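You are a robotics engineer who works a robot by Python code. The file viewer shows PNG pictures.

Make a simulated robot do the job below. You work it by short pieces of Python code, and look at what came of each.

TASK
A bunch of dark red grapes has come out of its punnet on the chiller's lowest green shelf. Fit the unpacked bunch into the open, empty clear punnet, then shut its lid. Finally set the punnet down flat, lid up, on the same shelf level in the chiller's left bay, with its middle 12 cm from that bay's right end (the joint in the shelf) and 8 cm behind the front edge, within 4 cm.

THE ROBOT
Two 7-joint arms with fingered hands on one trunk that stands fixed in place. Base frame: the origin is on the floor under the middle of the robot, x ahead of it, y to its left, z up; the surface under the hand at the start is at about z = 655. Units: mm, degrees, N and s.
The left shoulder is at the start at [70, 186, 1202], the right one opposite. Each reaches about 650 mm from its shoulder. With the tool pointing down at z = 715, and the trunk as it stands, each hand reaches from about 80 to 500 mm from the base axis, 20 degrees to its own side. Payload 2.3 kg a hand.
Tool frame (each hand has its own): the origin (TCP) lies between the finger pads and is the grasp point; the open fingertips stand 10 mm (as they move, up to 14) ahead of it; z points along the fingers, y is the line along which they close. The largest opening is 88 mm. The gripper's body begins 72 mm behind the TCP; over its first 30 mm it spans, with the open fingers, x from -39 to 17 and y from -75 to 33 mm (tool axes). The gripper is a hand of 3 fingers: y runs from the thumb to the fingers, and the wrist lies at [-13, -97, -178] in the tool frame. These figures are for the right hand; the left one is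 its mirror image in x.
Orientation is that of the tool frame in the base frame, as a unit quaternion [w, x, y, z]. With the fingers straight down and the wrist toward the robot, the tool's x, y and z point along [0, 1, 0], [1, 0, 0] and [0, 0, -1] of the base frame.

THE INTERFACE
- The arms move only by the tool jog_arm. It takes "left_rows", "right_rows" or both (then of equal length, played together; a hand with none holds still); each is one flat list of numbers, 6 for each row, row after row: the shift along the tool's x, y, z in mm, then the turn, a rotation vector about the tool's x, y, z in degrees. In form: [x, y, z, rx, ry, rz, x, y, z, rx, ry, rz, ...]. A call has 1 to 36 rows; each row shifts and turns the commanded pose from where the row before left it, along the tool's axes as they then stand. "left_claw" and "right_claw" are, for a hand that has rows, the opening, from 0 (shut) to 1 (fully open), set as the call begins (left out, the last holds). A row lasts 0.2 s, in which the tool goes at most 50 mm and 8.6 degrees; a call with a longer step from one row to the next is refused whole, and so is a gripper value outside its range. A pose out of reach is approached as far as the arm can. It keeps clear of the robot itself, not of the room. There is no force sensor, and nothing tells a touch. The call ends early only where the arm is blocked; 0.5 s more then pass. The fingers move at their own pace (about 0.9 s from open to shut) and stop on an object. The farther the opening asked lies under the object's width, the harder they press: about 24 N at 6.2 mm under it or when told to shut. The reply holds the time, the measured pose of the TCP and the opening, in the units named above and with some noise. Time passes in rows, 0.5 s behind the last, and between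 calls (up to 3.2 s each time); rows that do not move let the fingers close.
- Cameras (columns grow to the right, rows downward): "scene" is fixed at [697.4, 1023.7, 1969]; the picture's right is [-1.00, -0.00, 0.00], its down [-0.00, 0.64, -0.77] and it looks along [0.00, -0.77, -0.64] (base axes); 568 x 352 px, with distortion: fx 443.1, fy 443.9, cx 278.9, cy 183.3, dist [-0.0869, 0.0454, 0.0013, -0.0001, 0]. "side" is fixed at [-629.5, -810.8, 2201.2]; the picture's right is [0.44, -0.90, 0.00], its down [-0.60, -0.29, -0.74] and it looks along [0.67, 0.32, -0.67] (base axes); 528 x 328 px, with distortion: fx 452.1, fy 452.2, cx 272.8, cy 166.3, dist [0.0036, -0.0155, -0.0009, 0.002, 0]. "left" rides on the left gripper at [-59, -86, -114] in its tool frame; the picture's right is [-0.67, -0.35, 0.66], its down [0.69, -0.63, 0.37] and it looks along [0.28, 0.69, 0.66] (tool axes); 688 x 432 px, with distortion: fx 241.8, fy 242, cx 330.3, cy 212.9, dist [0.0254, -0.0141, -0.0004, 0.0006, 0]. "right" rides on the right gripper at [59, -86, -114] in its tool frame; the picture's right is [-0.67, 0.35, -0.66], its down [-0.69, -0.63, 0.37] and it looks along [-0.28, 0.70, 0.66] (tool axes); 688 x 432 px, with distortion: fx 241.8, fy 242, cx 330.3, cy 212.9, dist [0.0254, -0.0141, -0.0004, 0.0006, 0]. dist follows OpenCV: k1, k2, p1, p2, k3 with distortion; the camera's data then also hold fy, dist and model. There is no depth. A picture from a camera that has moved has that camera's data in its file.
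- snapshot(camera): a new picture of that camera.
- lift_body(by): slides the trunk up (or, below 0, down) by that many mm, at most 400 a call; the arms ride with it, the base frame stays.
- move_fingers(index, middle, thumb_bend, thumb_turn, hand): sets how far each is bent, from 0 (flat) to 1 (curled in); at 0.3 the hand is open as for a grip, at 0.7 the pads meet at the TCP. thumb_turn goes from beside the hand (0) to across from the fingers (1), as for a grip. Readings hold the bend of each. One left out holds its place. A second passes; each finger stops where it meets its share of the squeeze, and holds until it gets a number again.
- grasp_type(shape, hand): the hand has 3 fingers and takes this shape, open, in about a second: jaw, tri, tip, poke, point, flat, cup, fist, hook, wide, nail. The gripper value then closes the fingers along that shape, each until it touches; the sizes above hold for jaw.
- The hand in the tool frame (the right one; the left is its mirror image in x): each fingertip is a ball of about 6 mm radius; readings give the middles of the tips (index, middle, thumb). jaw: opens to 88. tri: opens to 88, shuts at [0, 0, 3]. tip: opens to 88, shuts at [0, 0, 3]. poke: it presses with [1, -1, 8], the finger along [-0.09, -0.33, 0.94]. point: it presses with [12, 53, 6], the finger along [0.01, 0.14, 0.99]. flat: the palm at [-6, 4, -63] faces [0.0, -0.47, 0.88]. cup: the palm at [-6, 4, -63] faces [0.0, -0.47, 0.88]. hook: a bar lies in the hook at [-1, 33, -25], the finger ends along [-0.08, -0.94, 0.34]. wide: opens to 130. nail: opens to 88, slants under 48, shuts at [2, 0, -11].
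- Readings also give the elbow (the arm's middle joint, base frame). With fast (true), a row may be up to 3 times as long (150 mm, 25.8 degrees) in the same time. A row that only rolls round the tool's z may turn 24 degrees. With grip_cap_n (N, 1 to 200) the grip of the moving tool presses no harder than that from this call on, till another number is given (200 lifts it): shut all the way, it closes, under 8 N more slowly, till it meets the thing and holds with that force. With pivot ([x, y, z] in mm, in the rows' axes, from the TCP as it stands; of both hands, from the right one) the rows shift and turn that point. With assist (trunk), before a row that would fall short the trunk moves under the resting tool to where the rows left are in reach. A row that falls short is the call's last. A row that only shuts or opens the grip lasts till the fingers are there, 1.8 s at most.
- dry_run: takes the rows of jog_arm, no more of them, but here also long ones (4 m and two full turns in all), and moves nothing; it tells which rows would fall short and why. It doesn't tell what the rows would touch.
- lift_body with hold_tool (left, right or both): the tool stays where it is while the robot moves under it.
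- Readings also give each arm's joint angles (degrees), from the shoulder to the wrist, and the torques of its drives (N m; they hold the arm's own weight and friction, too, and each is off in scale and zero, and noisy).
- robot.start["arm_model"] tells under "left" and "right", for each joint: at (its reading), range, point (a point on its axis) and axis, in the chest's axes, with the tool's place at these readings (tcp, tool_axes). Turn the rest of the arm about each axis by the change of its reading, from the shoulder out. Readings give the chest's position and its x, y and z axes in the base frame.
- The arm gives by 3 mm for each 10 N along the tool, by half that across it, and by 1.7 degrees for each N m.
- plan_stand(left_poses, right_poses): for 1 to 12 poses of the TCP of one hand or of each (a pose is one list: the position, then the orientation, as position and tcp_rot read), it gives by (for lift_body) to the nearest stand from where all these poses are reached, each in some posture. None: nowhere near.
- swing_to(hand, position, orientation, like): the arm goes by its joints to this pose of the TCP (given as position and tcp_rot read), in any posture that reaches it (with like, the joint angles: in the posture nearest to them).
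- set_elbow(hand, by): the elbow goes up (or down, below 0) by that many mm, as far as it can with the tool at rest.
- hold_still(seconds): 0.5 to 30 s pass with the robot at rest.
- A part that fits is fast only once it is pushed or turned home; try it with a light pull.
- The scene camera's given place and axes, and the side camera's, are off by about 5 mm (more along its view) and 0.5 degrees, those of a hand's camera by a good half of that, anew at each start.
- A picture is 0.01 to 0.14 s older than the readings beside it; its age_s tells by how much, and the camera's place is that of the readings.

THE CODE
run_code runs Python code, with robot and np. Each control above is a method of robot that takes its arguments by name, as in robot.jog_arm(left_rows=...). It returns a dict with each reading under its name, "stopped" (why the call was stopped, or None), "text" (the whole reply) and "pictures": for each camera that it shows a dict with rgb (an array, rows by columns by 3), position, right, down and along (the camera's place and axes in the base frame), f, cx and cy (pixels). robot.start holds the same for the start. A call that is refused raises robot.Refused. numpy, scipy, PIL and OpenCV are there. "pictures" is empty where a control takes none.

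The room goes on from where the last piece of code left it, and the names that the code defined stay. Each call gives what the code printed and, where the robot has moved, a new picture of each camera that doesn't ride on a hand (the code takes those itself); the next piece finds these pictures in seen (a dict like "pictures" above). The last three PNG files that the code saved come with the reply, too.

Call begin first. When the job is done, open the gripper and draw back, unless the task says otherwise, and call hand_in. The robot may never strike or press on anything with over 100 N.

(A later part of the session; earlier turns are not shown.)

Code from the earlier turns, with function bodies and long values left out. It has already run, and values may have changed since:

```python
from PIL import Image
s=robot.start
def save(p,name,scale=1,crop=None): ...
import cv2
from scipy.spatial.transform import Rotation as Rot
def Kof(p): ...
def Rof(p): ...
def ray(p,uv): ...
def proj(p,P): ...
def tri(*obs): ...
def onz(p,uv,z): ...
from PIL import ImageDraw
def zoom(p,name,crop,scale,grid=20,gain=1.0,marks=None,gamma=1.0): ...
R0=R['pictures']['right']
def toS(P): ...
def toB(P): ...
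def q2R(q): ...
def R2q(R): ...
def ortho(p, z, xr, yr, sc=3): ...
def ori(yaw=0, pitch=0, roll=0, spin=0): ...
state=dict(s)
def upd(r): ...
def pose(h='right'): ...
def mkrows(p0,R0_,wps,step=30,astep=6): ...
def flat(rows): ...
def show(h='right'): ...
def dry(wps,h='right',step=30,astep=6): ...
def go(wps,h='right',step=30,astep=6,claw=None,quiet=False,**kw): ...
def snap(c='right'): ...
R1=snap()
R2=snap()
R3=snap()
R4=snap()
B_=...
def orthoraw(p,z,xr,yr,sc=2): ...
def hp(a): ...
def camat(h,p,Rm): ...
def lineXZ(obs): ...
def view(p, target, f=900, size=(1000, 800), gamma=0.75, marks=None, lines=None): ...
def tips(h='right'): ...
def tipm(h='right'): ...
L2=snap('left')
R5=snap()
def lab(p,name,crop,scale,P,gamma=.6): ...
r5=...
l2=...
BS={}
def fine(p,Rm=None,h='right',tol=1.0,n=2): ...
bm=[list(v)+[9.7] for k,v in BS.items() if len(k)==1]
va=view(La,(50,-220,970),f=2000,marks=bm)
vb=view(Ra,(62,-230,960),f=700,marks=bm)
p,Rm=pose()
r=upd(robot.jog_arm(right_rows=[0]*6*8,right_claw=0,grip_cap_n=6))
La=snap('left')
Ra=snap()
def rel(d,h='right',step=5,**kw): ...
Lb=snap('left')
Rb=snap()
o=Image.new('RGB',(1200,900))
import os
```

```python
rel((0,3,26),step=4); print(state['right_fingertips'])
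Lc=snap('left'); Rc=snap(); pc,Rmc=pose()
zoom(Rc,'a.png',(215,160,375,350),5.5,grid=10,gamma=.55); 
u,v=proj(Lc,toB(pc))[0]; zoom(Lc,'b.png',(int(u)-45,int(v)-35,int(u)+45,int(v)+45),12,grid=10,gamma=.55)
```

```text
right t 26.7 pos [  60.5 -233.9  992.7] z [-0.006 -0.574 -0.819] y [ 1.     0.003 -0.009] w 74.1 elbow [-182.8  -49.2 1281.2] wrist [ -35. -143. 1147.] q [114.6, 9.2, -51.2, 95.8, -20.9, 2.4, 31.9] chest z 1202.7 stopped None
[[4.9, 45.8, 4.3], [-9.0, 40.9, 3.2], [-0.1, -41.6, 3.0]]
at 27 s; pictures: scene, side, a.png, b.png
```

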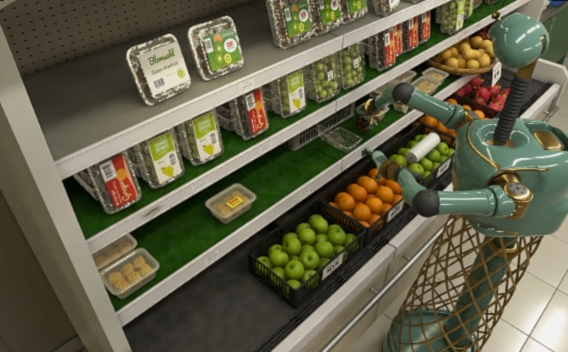

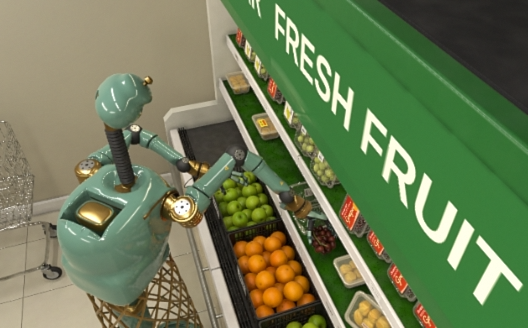

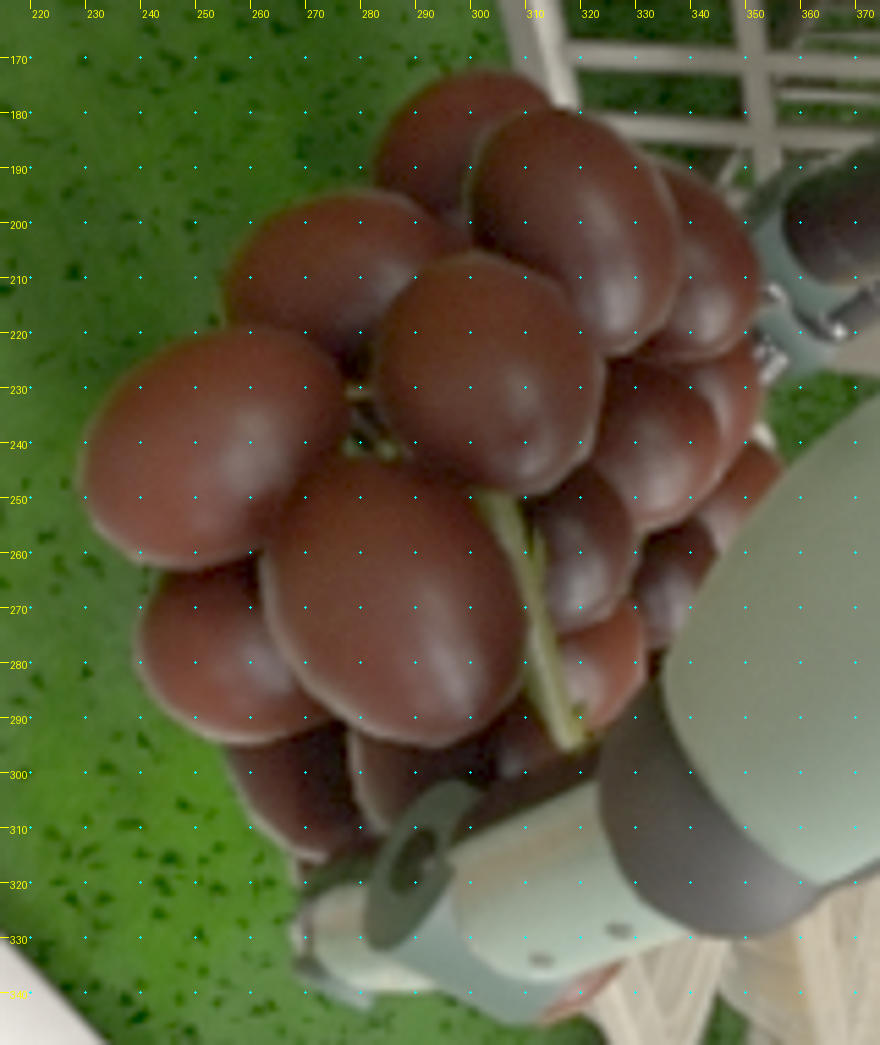

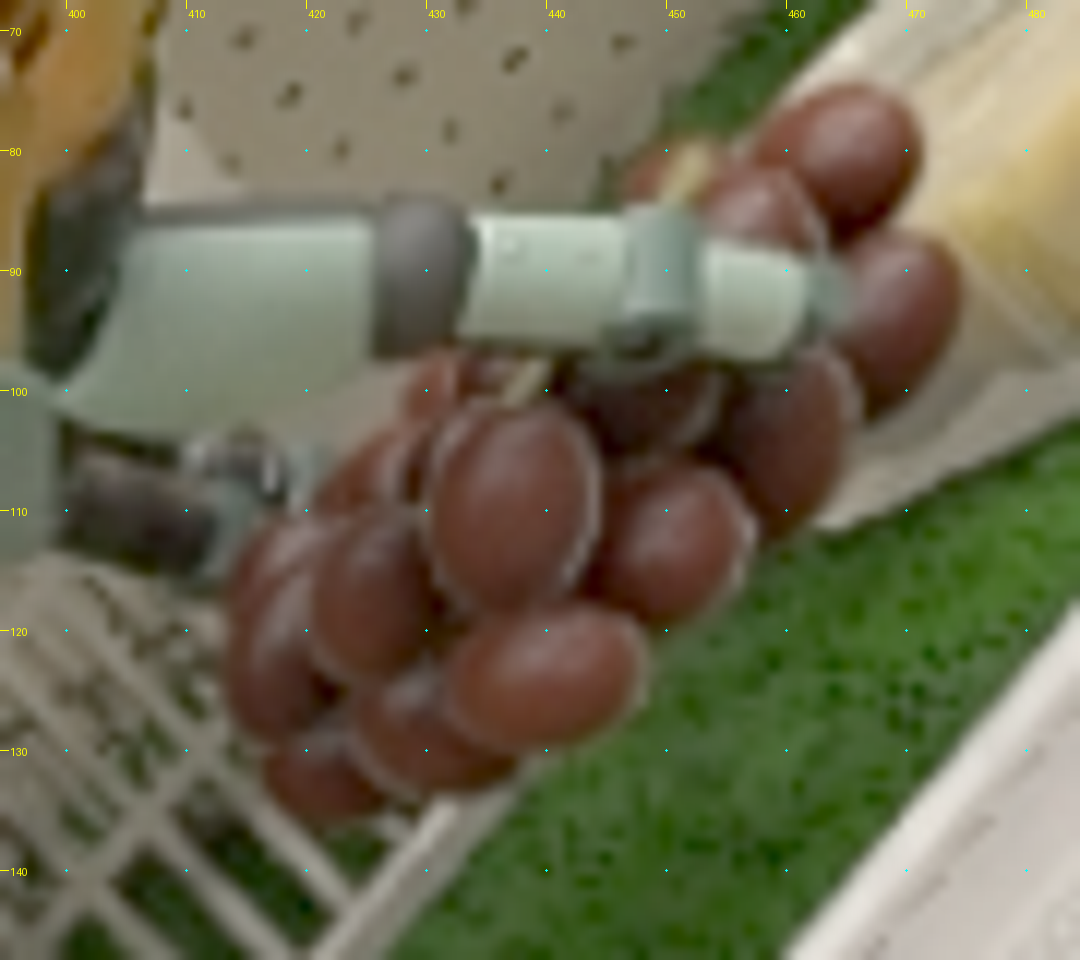

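```python
from scipy.optimize import least_squares
C0=np.array([62.5,-229,947.])
def fitb(obs,x0):
    def res(x):
        Rr=Rot.from_rotvec(x[3:]/57.3).as_matrix(); out=[]
        for cam,dct in obs:
            for k,uv in dct.items():
                P=toB(x[:3]+Rr@(BS[k]-C0)); out+=list((proj(cam,P)[0]-uv)*np.linalg.norm(P-cam['position'])/cam['f'])
        return np.array(out)
    o=least_squares(res,x0); return o.x,np.sqrt(np.mean(o.fun**2))
x,e=fitb([(Rc,{'A':(286.5,269),'B':(303.5,227.5),'C':(319,202),'P':(253.5,241),'O':(258,277),'D':(336,207),'E':(329.5,239.5)}),
 (Lc,{'A':(437,109.7),'B':(425.5,117),'P':(440,124),'O':(450.5,113),'N':(460,104),'K':(468,94.5),'J':(464,80.5),'C':(418.5,121.5)})],np.r_[pc,0,0,0])
print(x.round(1),e, 'rel to TCP',(x[:3]-pc).round(1))
cb_t=Rmc.T@(x[:3]-pc); Rb_t=Rmc.T@Rot.from_rotvec(x[3:]/57.3).as_matrix()
Rdes=Rot.from_euler('z',90,degrees=True).as_matrix()@Rb_t.T
print(Rdes.round(3), (Rdes@cb_t).round(1))
print(np.degrees(Rot.from_matrix(ori(90,0,-35).T@Rdes).as_rotvec()))
dry([((60,-215,995),Rdes),((85,-107,995),None),((85,-107,960),None)])
```

```text
[ 5.290e+01 -2.266e+02  9.890e+02  5.000e-01 -1.200e+00  1.800e+00] 1.2541254781767646 rel to TCP [-7.6  7.3 -3.7]
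[[-0.813  0.029  0.581]
 [ 0.005  0.999 -0.042]
 [-0.582 -0.031 -0.813]] [-7.5 -7.4 -3.6]
[ 2.39794186 -0.56111348  0.31671868]
every row is in reach
right fingertips at the last pose, as now bent (base frame): [[460.0, -435.0, 952.0], [465.0, -446.0, 961.0], [399.0, -497.0, 959.0]]
at 27 s; pictures: scene, side
```

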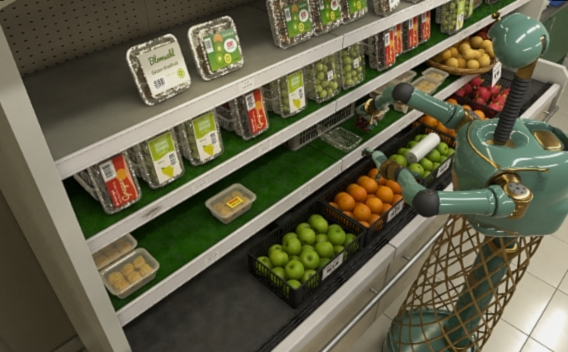

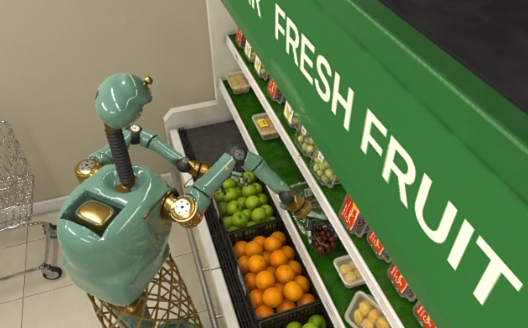

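```python
shots=[]
for yw in (30,60,90):
    go([((60,-222,995),ori(yw,0,-35))],step=8,astep=3.5)
    shots.append((snap(),snap('left'),pose()))
print(state['right_fingertips'])
Rd,Ld,(pd,Rmd)=shots[-1]
view(Ld,(50,-180,1010),f=1200,marks=tipm()).save('a.png'); save(Rd,'b.png',2)
```

```text
right t 28.9 pos [  58.9 -217.9  995.3] z [ 0.291 -0.501 -0.815] y [0.866 0.5   0.001] w 74.1 elbow [-177.5  -57.1 1284.4] wrist [ -72. -186. 1148.] q [115.5, 10.7, -57.0, 108.5, -33.3, 38.9, 20.8] chest z 1201.5 stopped None
right t 31.0 pos [  61.2 -222.9  994.2] z [ 0.489 -0.286 -0.824] y [ 0.502  0.865 -0.002] w 74.5 elbow [-154.8 -116.5 1285.2] wrist [ -65. -261. 1148.] q [117.1, 25.9, -63.2, 101.2, -55.8, 65.0, 8.1] chest z 1201.2 stopped None
right t 33.3 pos [  59.9 -221.9  996. ] z [ 0.577 -0.001 -0.817] y [-0.001  1.    -0.002] w 75.1 elbow [-142.5 -167.4 1256. ] wrist [ -32. -319. 1149.] q [112.8, 40.0, -66.0, 80.0, -74.4, 85.1, 0.1] chest z 1201.2 stopped None
[[4.9, 45.8, 4.3], [-8.8, 41.4, 4.4], [-0.1, -41.6, 3.0]]
at 33 s; pictures: scene, side, a.png, b.png
```

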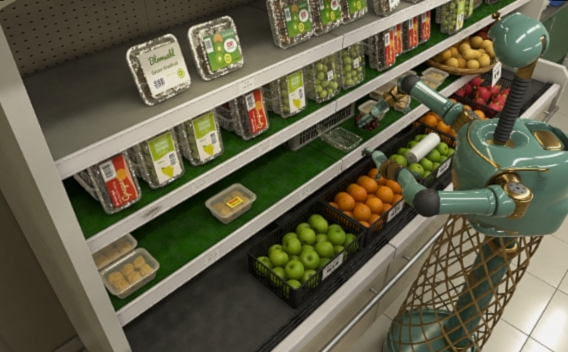

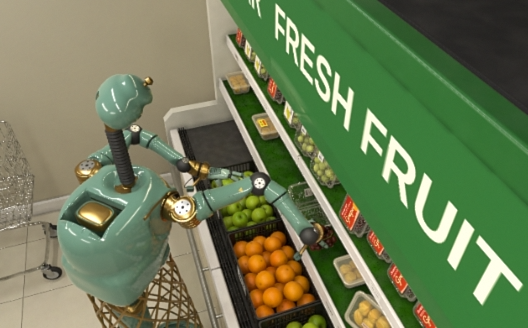

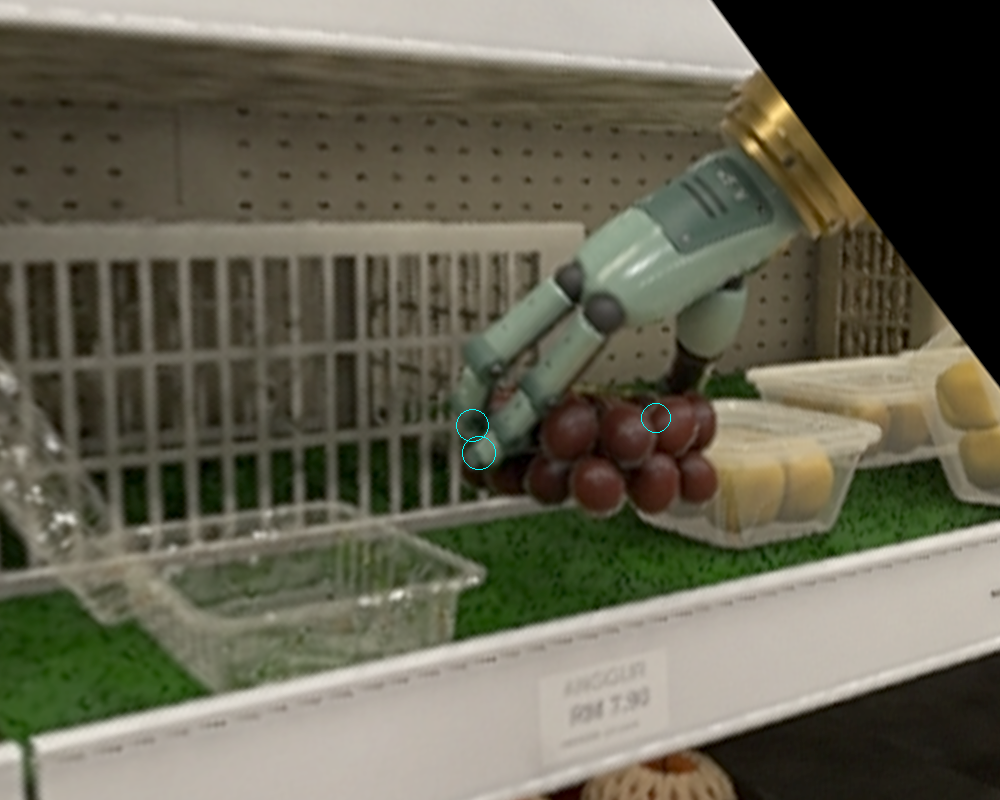

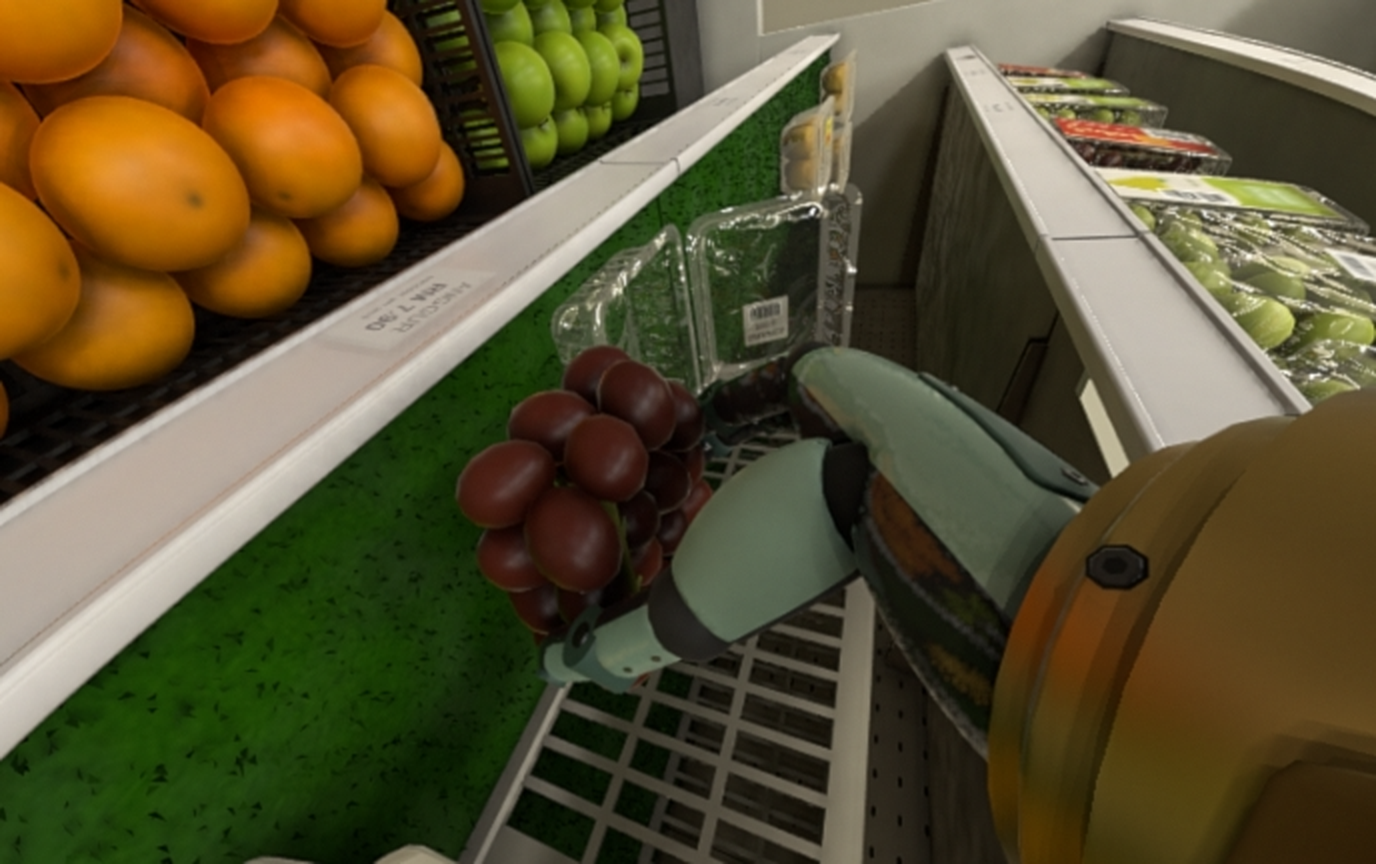

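```python
cams={'R0':R0,'R1':R1,'R2':R2,'R3':R3,'R4':R4,'R5':R5,'y60':shots[1][0],'y90':Rd}
LM={'lowjoint':toB((0,0,936.5)),'lowjointb':toB((0,0,885)),'upjointb':toB((59,0,1128)),'label':tri((R3,(246,50)),(R0,(291.5,157.5)),(Rd,(383,160)))[0],'or1':tri((R2,(102,268.5)),(R3,(66.5,359.5)),(R1,(33,250.5)))[0]}
print({k:toS(v) for k,v in LM.items()})
def patches(cams,LM,name,half=14,sc=6):
    S=2*half*sc; o=Image.new('RGB',(S*len(cams),S*len(LM))); d=ImageDraw.Draw(o); org={}
    for i,(k,P) in enumerate(LM.items()):
        for j,(c,p) in enumerate(cams.items()):
            if (P-p['position'])@p['along']<20: continue
            u,v=proj(p,P)[0]
            if not(0<u<688 and 0<v<432): continue
            M=np.array([[1/sc,0,u-half],[0,1/sc,v-half]]); im=cv2.warpAffine(p['rgb'],M,(S,S),flags=cv2.INTER_CUBIC|cv2.WARP_INVERSE_MAP)
            o.paste(Image.fromarray((255*(im/255.)**.8).astype('uint8')),(j*S,i*S)); d.text((j*S+2,i*S+2),f'{c} {u:.1f},{v:.1f}',fill='blue'); 
            X,Y=j*S+S/2,i*S+S/2; d.ellipse([X-2,Y-2,X+2,Y+2],outline='red'); org[k,c]=(u-half-j*S/sc,v-half-i*S/sc)
    o.save(name); return org
org=patches(cams,LM,'a.png')
o=Image.new('RGB',(1280,760))
for i,pp in enumerate((Rc,Rd)):
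    zoom(pp,'t.png',(215,160,375,350),4,gamma=.6); o.paste(Image.open('t.png'),(640*i,0))
o.save('b.png'); os.remove('t.png')
```

```text
{'lowjoint': array([  0. ,   0. , 936.5]), 'lowjointb': array([  0.,   0., 885.]), 'upjointb': array([  59.,   -0., 1128.]), 'label': array([ 99. , -10.7, 989.6]), 'or1': array([ -97.3, -130.3,  889. ])}
at 33 s; pictures: a.png, b.png
```

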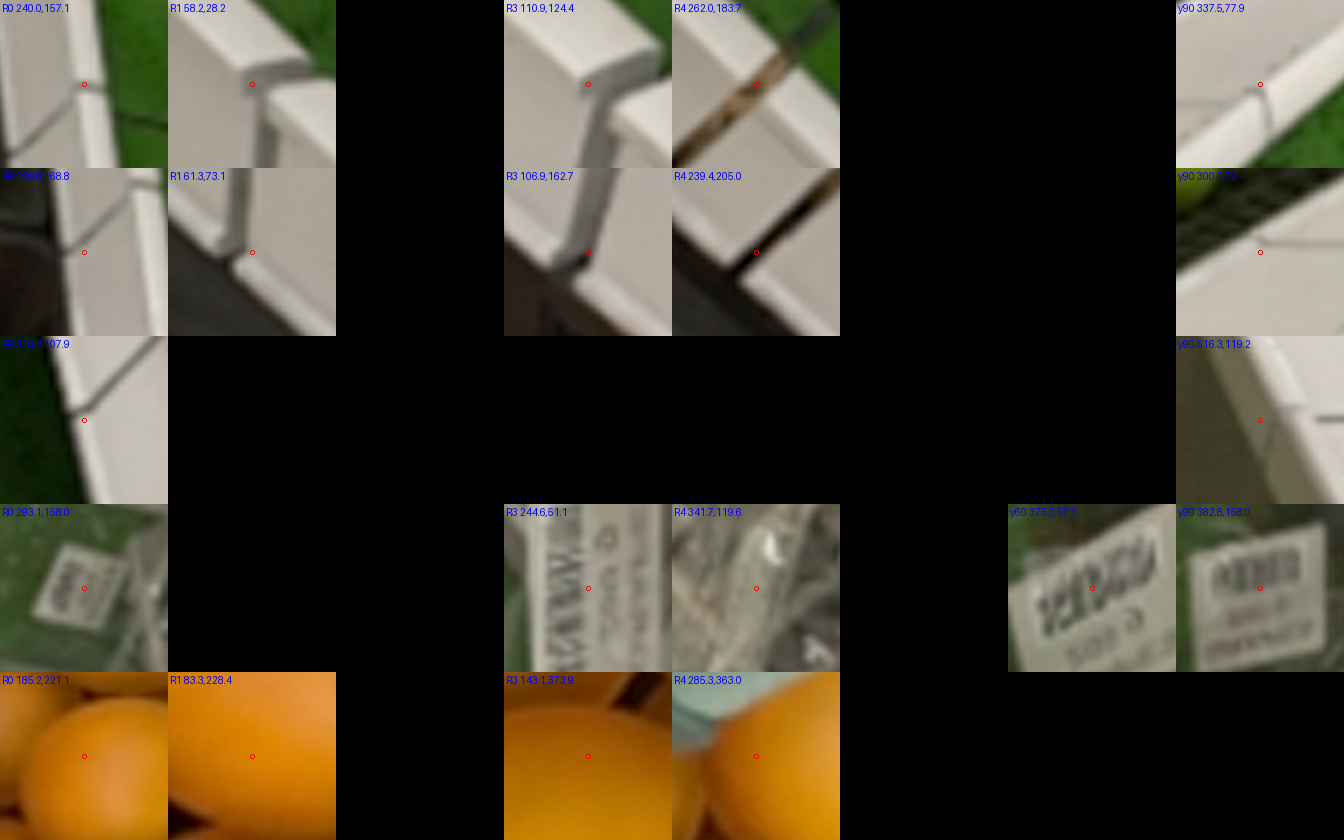

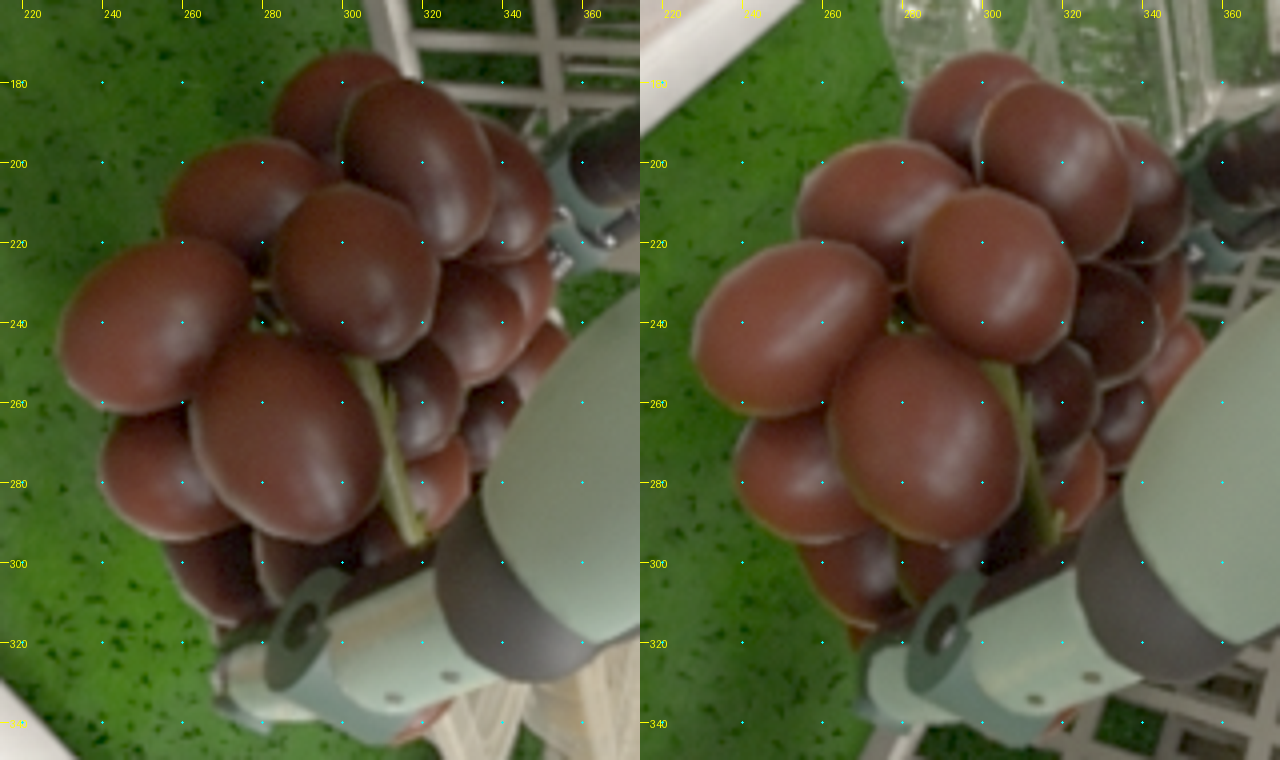

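```python
def pu(k,c,X,Y): o=org[k,c]; return (o[0]+X/6,o[1]+Y/6)
OBS={}
OBS['J1']={c:pu('lowjoint',c,*xy) for c,xy in dict(R1=(264,97),R3=(610,120),R4=(760,103),y90=(1254,92),R0=(78,90)).items()}
OBS['J2']={c:pu('lowjointb',c,*xy) for c,xy in dict(R1=(232,268),R3=(575,285),R4=(742,283),y90=(1256,238),R0=(64,256)).items()}
for n,a,b,c in [('l1',(234.7,30.7),(66,544),(1326,523)),('l2',(256.7,27),(124,558),(1326,646)),('l3',(257,66),(103,630),(1193,672)),('l4',(236,74.5),(32,617),(1189,555))]:
    OBS[n]={'R3':a,'R0':pu('label','R0',*b),'y90':pu('label','y90',*c)}
for k,(a,b,c) in B_.items():
    if k in 'AJLMKOB' or k in('s1','s2'):
        OBS['b'+k]={'R2':a,'R1':b,'R0':c,'R5':r5[k]}
OBS['nav1']={'R2':(102,268.5),'R3':(195.5,324.5),'R1':(161,242)}
OBS['nav2']={'R3':(66.5,359.5),'R1':(33,250.5),'y90':(97,100),'R4':(192.5,356)}
for k in ('nav1','nav2'): X,e=tri(*[(cams[c],uv) for c,uv in OBS[k].items()]); print(k,toS(X),e)
def corr(p,x):
    q=dict(p); Rr=Rof(p); q['position']=p['position']+Rr.T@x[:3]; R2_=Rot.from_rotvec(np.radians(x[3:6])).as_matrix()@Rr
    q['right'],q['down'],q['along']=R2_; return q
names=list(cams); 
def BA(keys):
    X0=np.array([tri(*[(cams[c],uv) for c,uv in OBS[k].items()])[0] for k in keys])
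    def res(x):
        cc={n:corr(cams[n],x[:6]+x[6+6*i:12+6*i]) for i,n in enumerate(names)}; X=x[6+6*len(names):].reshape(-1,3); out=[]
        for k,P in zip(keys,X):
            for c,uv in OBS[k].items(): out+=list((proj(cc[c],P)[0]-uv)/0.6)
        out+=list(x[:3]/3)+list(x[3:6]/.35)
        for i in range(len(names)): out+=list(x[6+6*i:9+6*i]/.5)+list(x[9+6*i:12+6*i]/.15)
        return np.array(out)
    o=least_squares(res,np.r_[np.zeros(6+6*len(names)),X0.ravel()],loss='soft_l1'); cov=np.linalg.inv(o.jac.T@o.jac)
    print('mount',o.x[:6].round(2),np.sqrt(np.diag(cov)[:6]).round(2),'rms',np.sqrt(np.mean(o.fun**2)))
    for k,P in zip(keys,o.x[6+6*len(names):].reshape(-1,3)): print(k,toS(P))
    return o.x[:6]
XR=BA([k for k in OBS if not k.startswith('nav')])
Rtc=Rof(R0)@q2R(s['right_tcp_rot']); print('offset in tool',(Rtc.T@XR[:3]).round(1))
```

```text
nav1 [ -33.7 -163.4  767.3] [2.6, 2.9, 5.5]
nav2 [-89.8 -94.3 683.6] [28.7, 32.2, 66.9, 20.7]
mount [ 2.34 -0.58 -2.6  -0.1  -0.16  0.25] [1.96 1.34 2.36 0.23 0.21 0.28] rms 0.4442021848693187
J1 [ -1.7  -3.8 939.6]
J2 [ -5.7  -3.4 888.6]
l1 [  84.8   -3.4 1006.8]
l2 [ 114.5   -2.9 1006.4]
l3 [116.  -17.6 980.4]
l4 [ 85.2 -18.1 979.9]
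bA [  38.1 -199.8  957.1]
bB [  57.6 -191.1  959. ]
bJ [  41.4 -268.5  953.2]
bK [  37.1 -255.7  935.8]
bL [  37.2 -246.3  956.1]
bM [  37.2 -223.8  956.9]
bO [  35.9 -210.5  938.7]
bs1 [  45.7 -256.2  966.3]
bs2 [  61.6 -272.1  964.9]
offset in tool [-0.4 -0.6 -3.5]
at 33 s; pictures: none, as the robot has not moved
```

```python
cR=lambda p:corr(p,XR)
for k,(a,b,c) in B_.items():
    BS[k]=toS(tri(*([(cR(R2),a),(cR(R1),b)]+([(cR(R5),r5[k])] if k in r5 else [(cR(R0),c)])))[0])
C0=np.array([(BS['M'][0]+BS['O'][0]+BS['F'][0]+BS['G'][0])/4,(BS['B'][1]+BS['I'][1])/2,947.5]); print(C0)
def resL(x):
    c=corr(L2,x); return np.r_[np.concatenate([(proj(c,toB(BS[k]))[0]-uv)/.6 for k,uv in l2.items()]),x[:3]/3,x[3:]/.35]
XL=least_squares(resL,np.zeros(6)).x; print(XL.round(2)); cL=lambda p:corr(p,XL)
ims=[ortho(cR(p),956,(0,170),(-180,-20),3) for p in (R1,R2,R3,Rd)]
W,H=ims[0].size; o=Image.new('RGB',(2*W,2*H))
for i,im in enumerate(ims): o.paste(im,((i%2)*W,(i//2)*H))
o.save('a.png')
x,e=fitb([(cR(Rc),{'A':(286.5,269),'B':(303.5,227.5),'C':(319,202),'P':(253.5,241),'O':(258,277),'D':(336,207),'E':(329.5,239.5)}),
 (cL(Lc),{'A':(437,109.7),'B':(425.5,117),'P':(440,124),'O':(450.5,113),'N':(460,104),'K':(468,94.5),'J':(464,80.5),'C':(418.5,121.5)})],np.r_[pc,0,0,0])
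print(x.round(1),e, 'rel to TCP',(x[:3]-pc).round(1))
cb_t=Rmc.T@(x[:3]-pc); Rb_t=Rmc.T@Rot.from_rotvec(x[3:]/57.3).as_matrix()
def heldm(p,Rm): return [list(p+Rm@(cb_t+Rb_t@(v-C0)))+[9.7] for k,v in BS.items() if len(k)==1]
view(cL(Ld),(50,-220,990),f=2400,marks=tipm()+heldm(pd,Rmd)).save('b.png')
```

```text
[  64.825 -230.05   947.5  ]
[-1.05  0.15 -1.51  0.   -0.03  0.28]
[ 5.490e+01 -2.286e+02  9.896e+02  6.000e-01 -1.500e+00  2.100e+00] 1.1777039437147232 rel to TCP [-5.6  5.3 -3.1]
at 33 s; pictures: a.png, b.png
```

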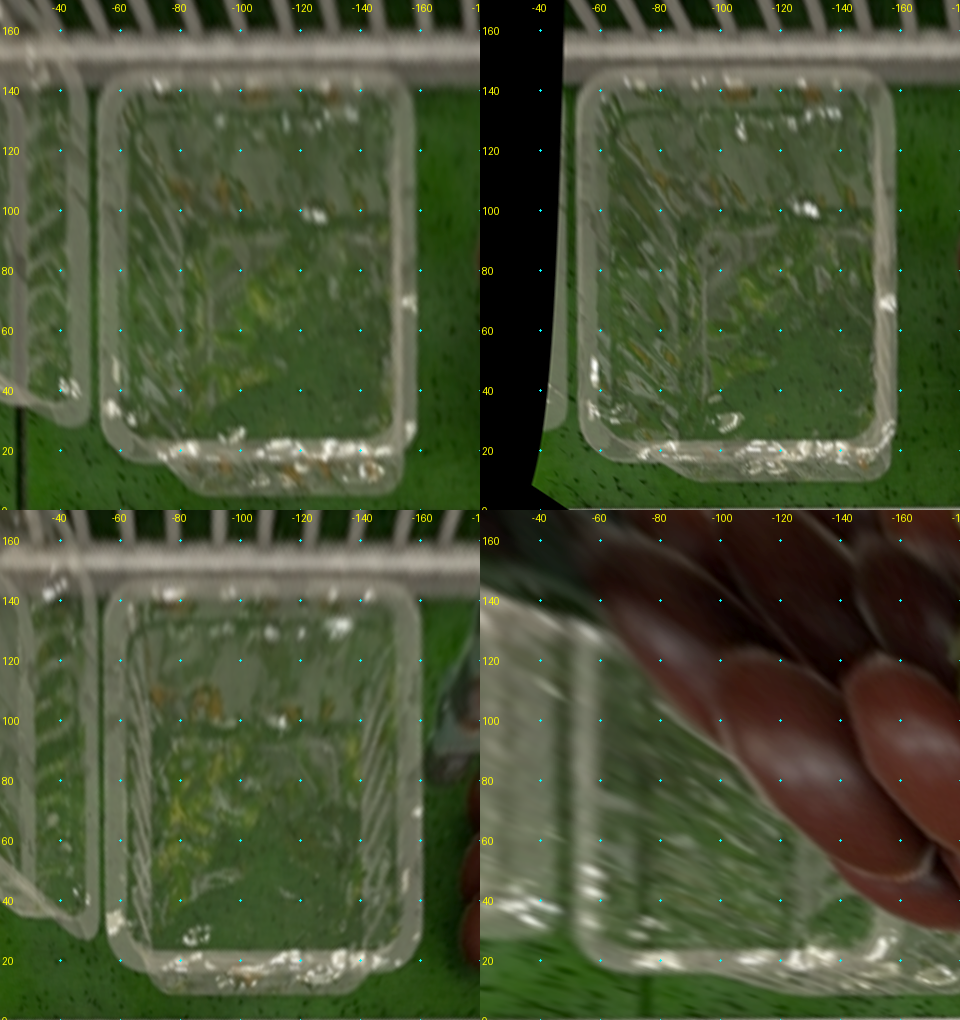

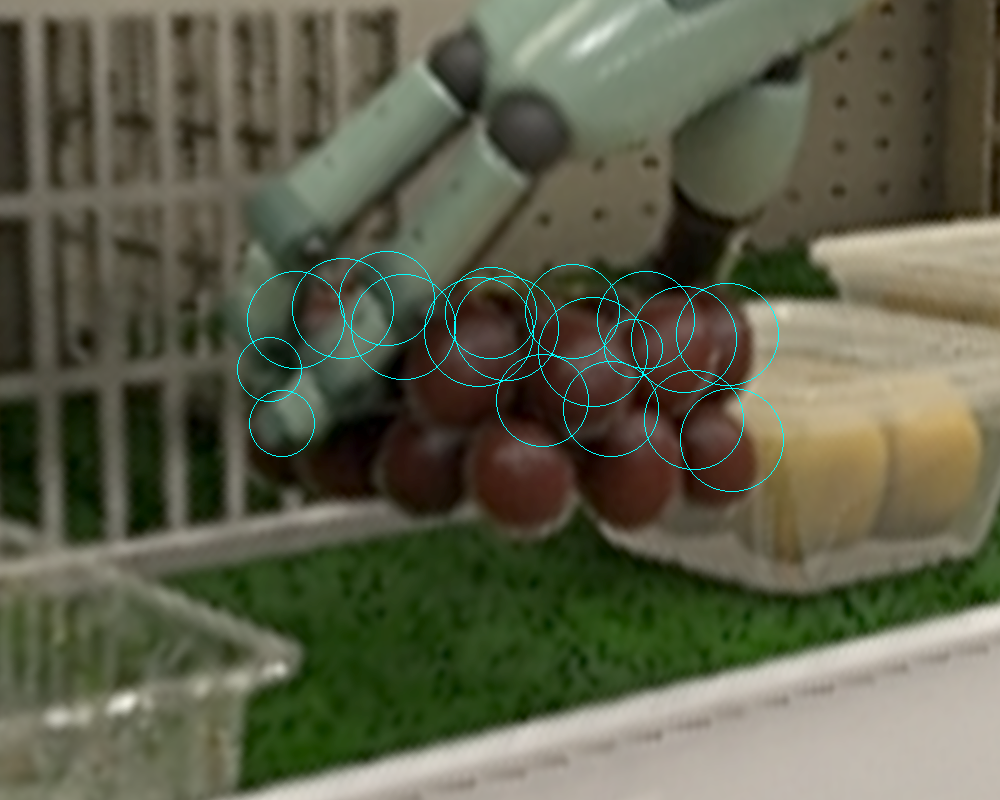

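```python
vd=view(cL(Ld),(50,-220,990),f=3200,gamma=.5); 
d=ImageDraw.Draw(vd)
for k,m in zip([k for k in BS if len(k)==1],heldm(pd,Rmd)):
    u,v=proj(vd.cam,toB(m[:3]))[0]; d.ellipse([u-3,v-3,u+3,v+3],fill='white'); d.text((u+4,v),k,fill='white')
vd.save('a.png')
for i in (0,1):
    Rr,Ll,(pp,Rp)=shots[i]; v_=view(cL(Ll),(50,-220,990),f=3200,gamma=.5); d=ImageDraw.Draw(v_)
    for k,m in zip([k for k in BS if len(k)==1],heldm(pp,Rp)):
        u,v=proj(v_.cam,toB(m[:3]))[0]; d.ellipse([u-3,v-3,u+3,v+3],fill='white'); d.text((u+4,v),k,fill='white')
    v_.save('bc'[i]+'.png')
```

```text
at 33 s; pictures: a.png, b.png, c.png
```

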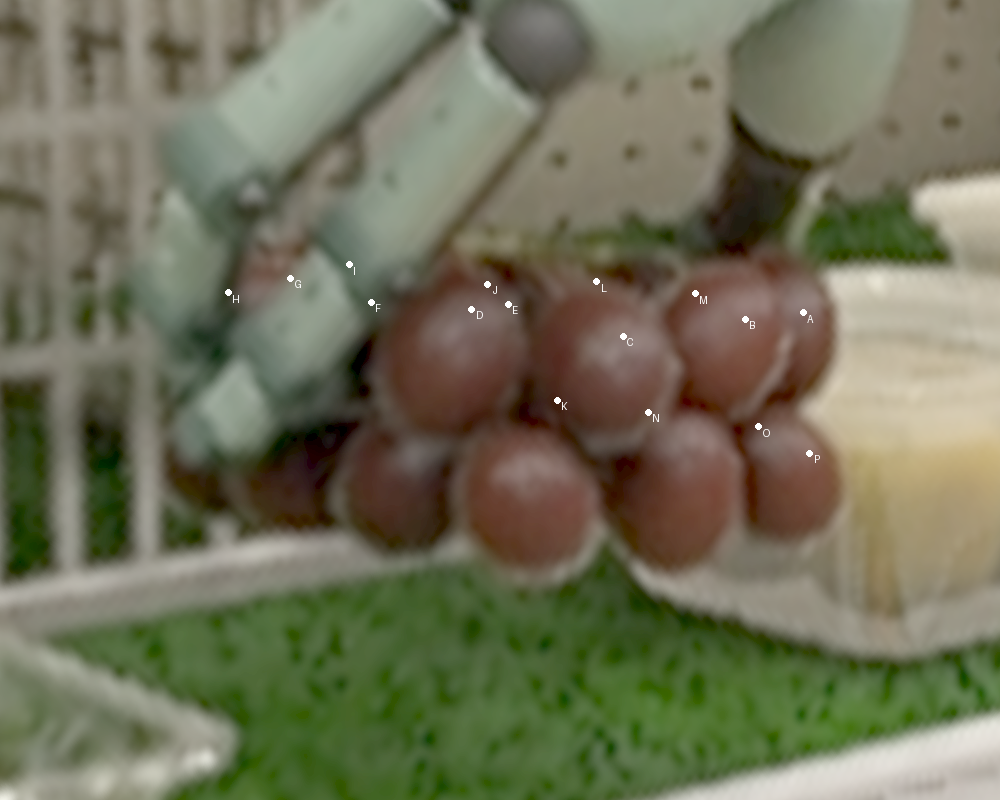

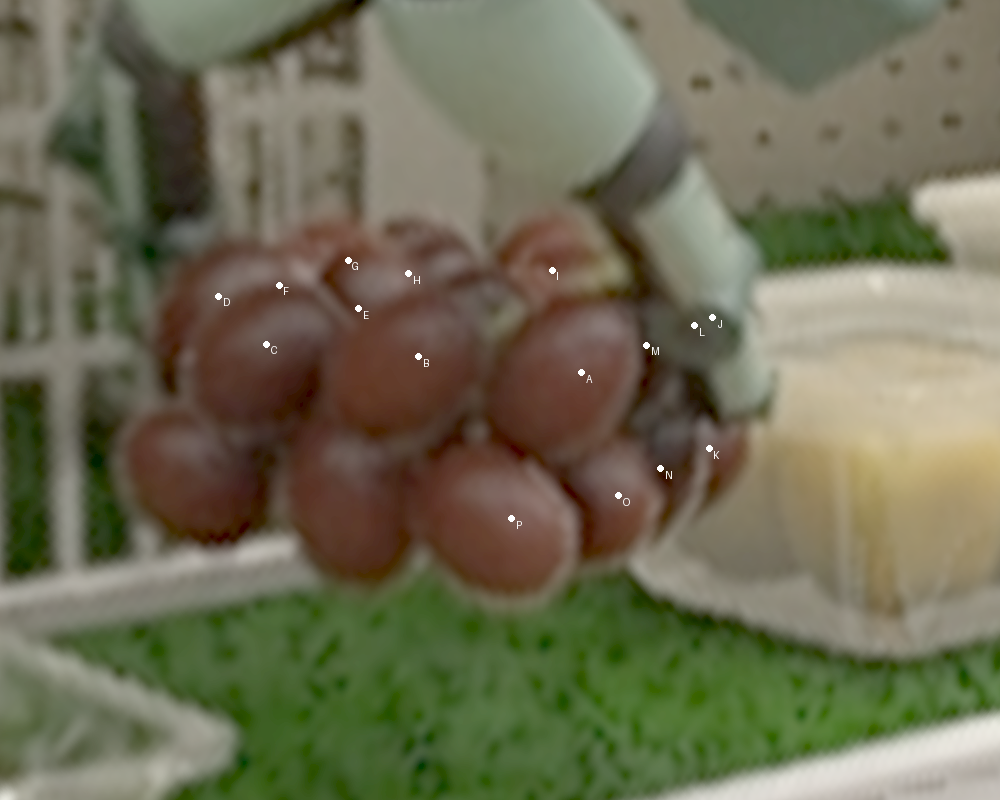

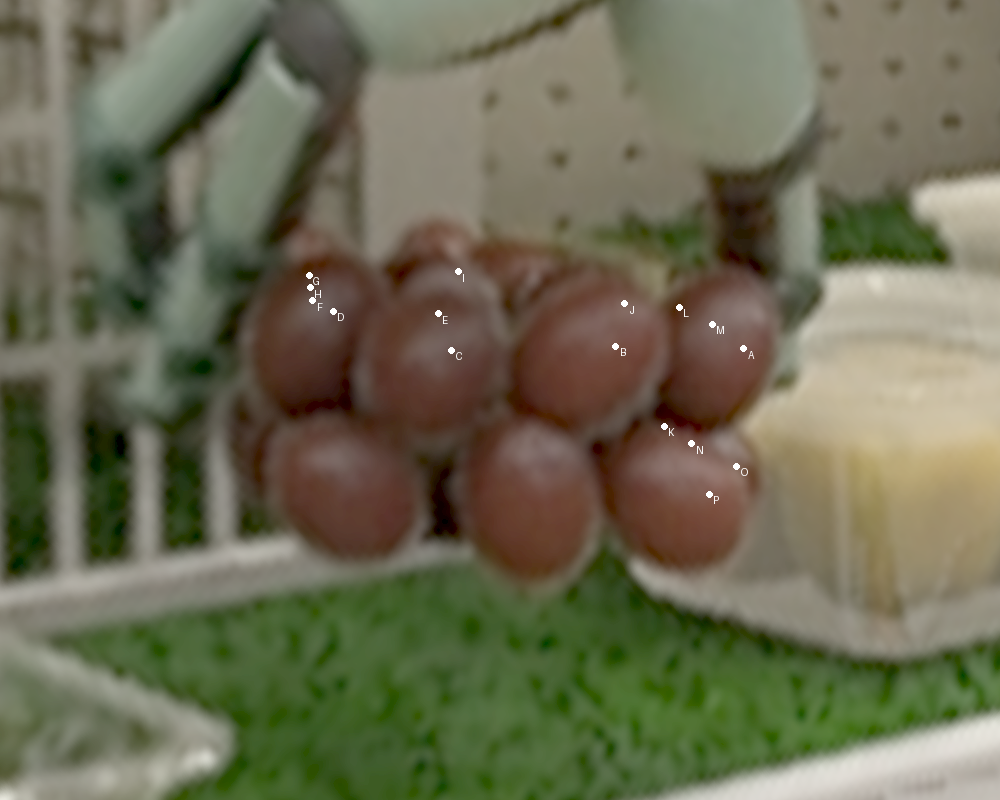

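```python
vc=lambda L_:view(cL(L_),(50,-220,990),f=3200,size=(1000,800)).cam
ob=[(cL(Lc),(pc,Rmc),{'A':(437,109.7),'B':(425.5,117),'P':(440,124),'O':(450.5,113),'N':(460,104),'K':(468,94.5),'J':(464,80.5),'C':(418.5,121.5)},1),
(vc(shots[0][1]),shots[0][2],{'A':(565,380),'B':(403,365),'C':(262,355),'P':(497,522),'O':(603,500),'I':(550,268)},1),
(vc(shots[1][1]),shots[1][2],{'A':(720,348),'B':(588,355),'C':(432,358),'D':(320,335),'P':(678,494)},1),
(vc(Ld),(pd,Rmd),{'A':(775,325),'B':(728,338),'C':(608,368),'D':(455,355),'P':(790,478)},1),
(cR(Rc),(pc,Rmc),{'A':(286.5,269),'B':(303.5,227.5),'C':(319,202),'P':(253.5,241),'O':(258,277),'D':(336,207),'E':(329.5,239.5)},1)]
def fitT(ob,free_r=False):
    def res(x):
        Rr=Rb_t@Rot.from_rotvec(x[3:6]/57.3).as_matrix(); out=[]
        for i,(cam,(p,Rm),dct,w) in enumerate(ob):
            for k,uv in dct.items():
                P=toB(p+Rm@(x[:3]+Rr@(BS[k]-C0)+(x[6:9] if i==4 else 0))); out+=list(w*(proj(cam,P)[0]-uv)*np.linalg.norm(P-cam['position'])/cam['f'])
        return np.r_[out,x[6:9]/(3 if free_r else .01)]
    o=least_squares(res,np.r_[cb_t,np.zeros(6)]); print(o.x.round(1),np.sqrt(np.mean(o.fun**2)))
    return o.x[:3],Rb_t@Rot.from_rotvec(o.x[3:6]/57.3).as_matrix()
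for fr in (False,True):
    c_,R_=fitT(ob,fr); Rdes=Rot.from_euler('z',90,degrees=True).as_matrix()@R_.T
    print((Rdes@c_).round(1),np.degrees(Rot.from_matrix(Rdes@ori(90,0,-35).T).as_rotvec()).round(1))
cb_t,Rb_t=c_,R_
```

```text
[ 5.4 -3.5  1.8 -0.7  1.5 -0.6 -0.  -0.   0. ] 1.228029147341223
[-3.5 -3.5 -4.6] [-0.6  0.  -1.4]
[ 5.7 -3.3  1.5 -0.8  1.5 -0.7 -1.5 -1.   1.7] 1.0270112028027274
[-3.9 -3.2 -4.5] [-0.6  0.2 -1.2]
at 33 s; pictures: none, as the robot has not moved
```

```python
go([((85.4,-103.7,994),Rdes)],step=8,astep=3); fine((85.4,-103.7,990),Rdes); show()
def rim(c=(81.5,-107),z=956,hx=57,hy=44.5,yaw=0):
    Rz=Rot.from_euler('z',yaw,degrees=True).as_matrix()
    return [np.array([c[0],c[1],z])+Rz@np.array([a*hx,b*hy,0]) for a,b in((1,1),(1,-1),(-1,-1),(-1,1),(1,1))]
def look(t=(80,-107,965),fl=2400,fr=750,held=False):
    global Lx,Rx
    Lx=cL(snap('left')); Rx=cR(snap()); m=tipm()+(heldm(*pose()) if held else [])
    a=view(Lx,t,f=fl,marks=m,gamma=.65); b=view(Rx,t,f=fr,gamma=.65); a.save('a.png'); b.save('b.png'); return a,b
a,b=look(held=False)
p,Rm=pose(); print('bunch centre',(p+Rm@cb_t).round(1),state['right_fingertips'])
```

```text
right t 36.9 pos [  83.3 -101.9  992.5] z [ 0.574 -0.014 -0.819] y [ 0.019  1.    -0.003] w 75.9 elbow [-156.9  -92.  1266.9] wrist [ -10. -197. 1146.] q [111.8, 21.0, -55.9, 84.9, -66.8, 70.6, 8.1] chest z 1201.8 stopped None
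right t 38.3 pos [  85.5 -102.7  989.7] z [ 0.573 -0.021 -0.819] y [ 0.016  1.    -0.014] w 75.9 elbow [-155.6  -90.3 1262.1] wrist [  -7. -196. 1144.] q [111.0, 21.0, -55.7, 84.0, -66.8, 69.9, 8.4] chest z 1201.8 stopped None
bunch centre [  81.6 -105.9  985.2] [[4.6, 45.9, 4.1], [-8.8, 41.4, 4.4], [-0.7, -40.1, 3.5]]
at 38 s; pictures: scene, side, a.png, b.png
```

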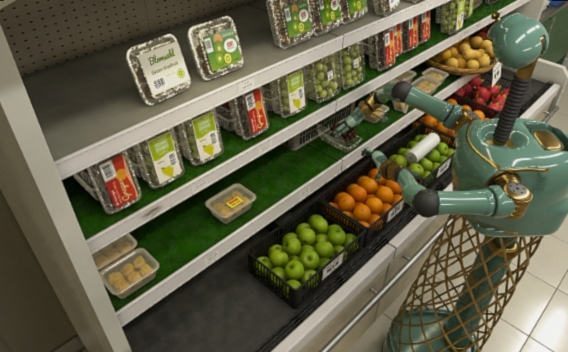

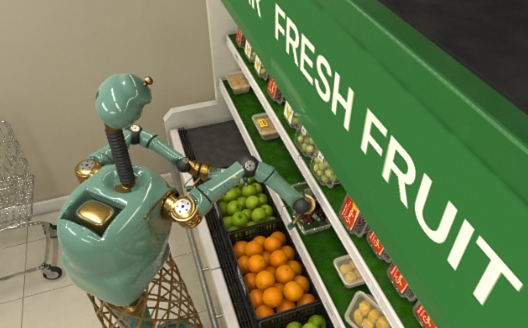

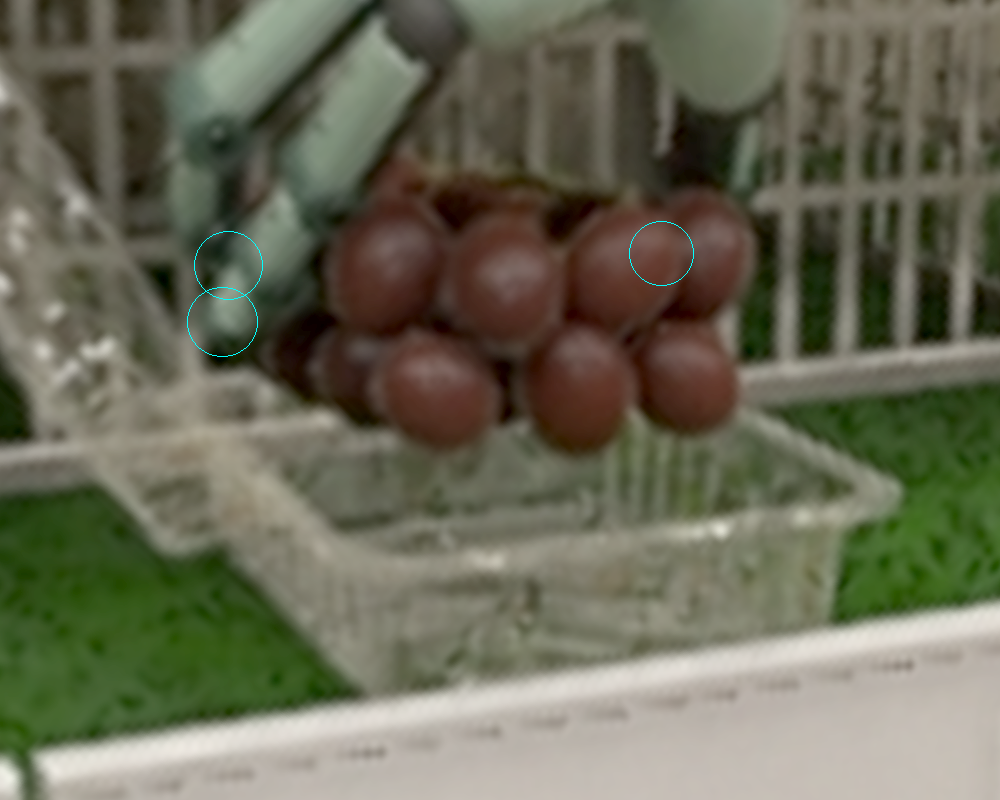

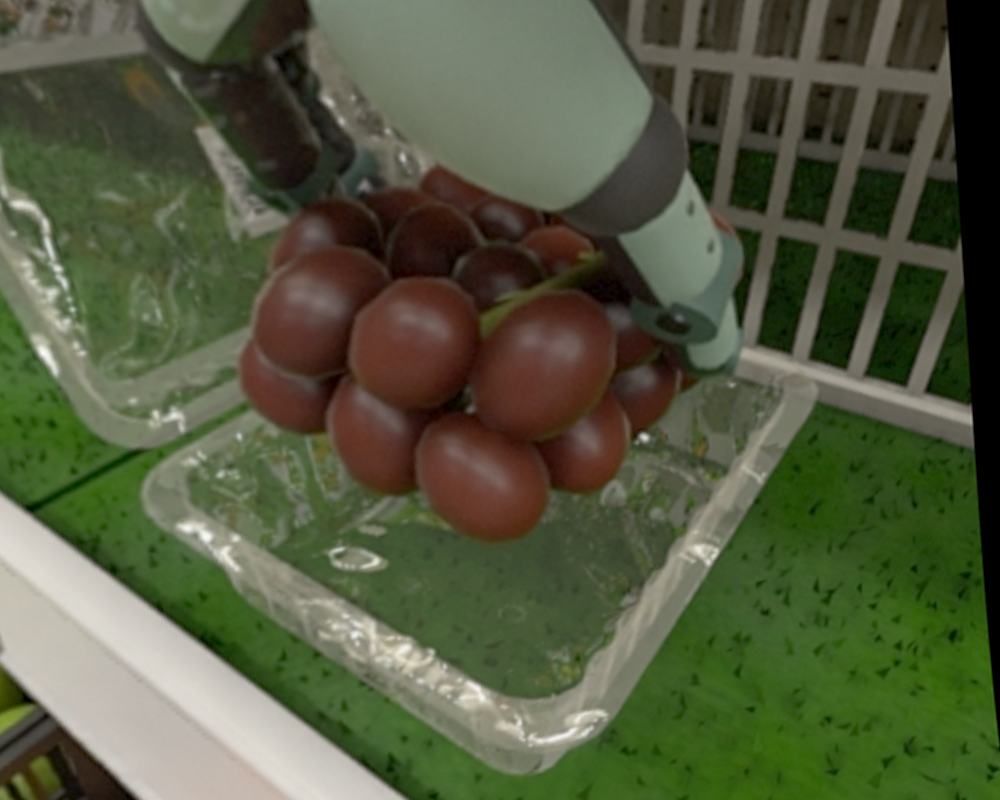

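```python
rel((0,-1,-15),step=3)
a,b=look()
p,Rm=pose(); print('bunch centre',(p+Rm@cb_t).round(1),tips().round(1))
view(Lx,(80,-107,965),f=2400,marks=tipm(),lines=[rim()],gamma=.65).save('a.png'); view(Rx,(80,-107,965),f=750,lines=[rim()],gamma=.65).save('b.png')
```

```text
right t 39.9 pos [  86.9 -104.2  974. ] z [ 0.57  -0.023 -0.821] y [ 0.02   1.    -0.014] w 75.9 elbow [-153.   -91.2 1253.7] wrist [  -6. -197. 1129.] q [108.3, 22.4, -53.7, 82.3, -65.2, 69.2, 7.0] chest z 1201.8 stopped None
bunch centre [  83.  -107.5  969.5] [[  86.4  -58.4  967.4]
 [  97.5  -63.   974.8]
 [  86.8 -145.3  972. ]]
at 40 s; pictures: scene, side, a.png, b.png
```

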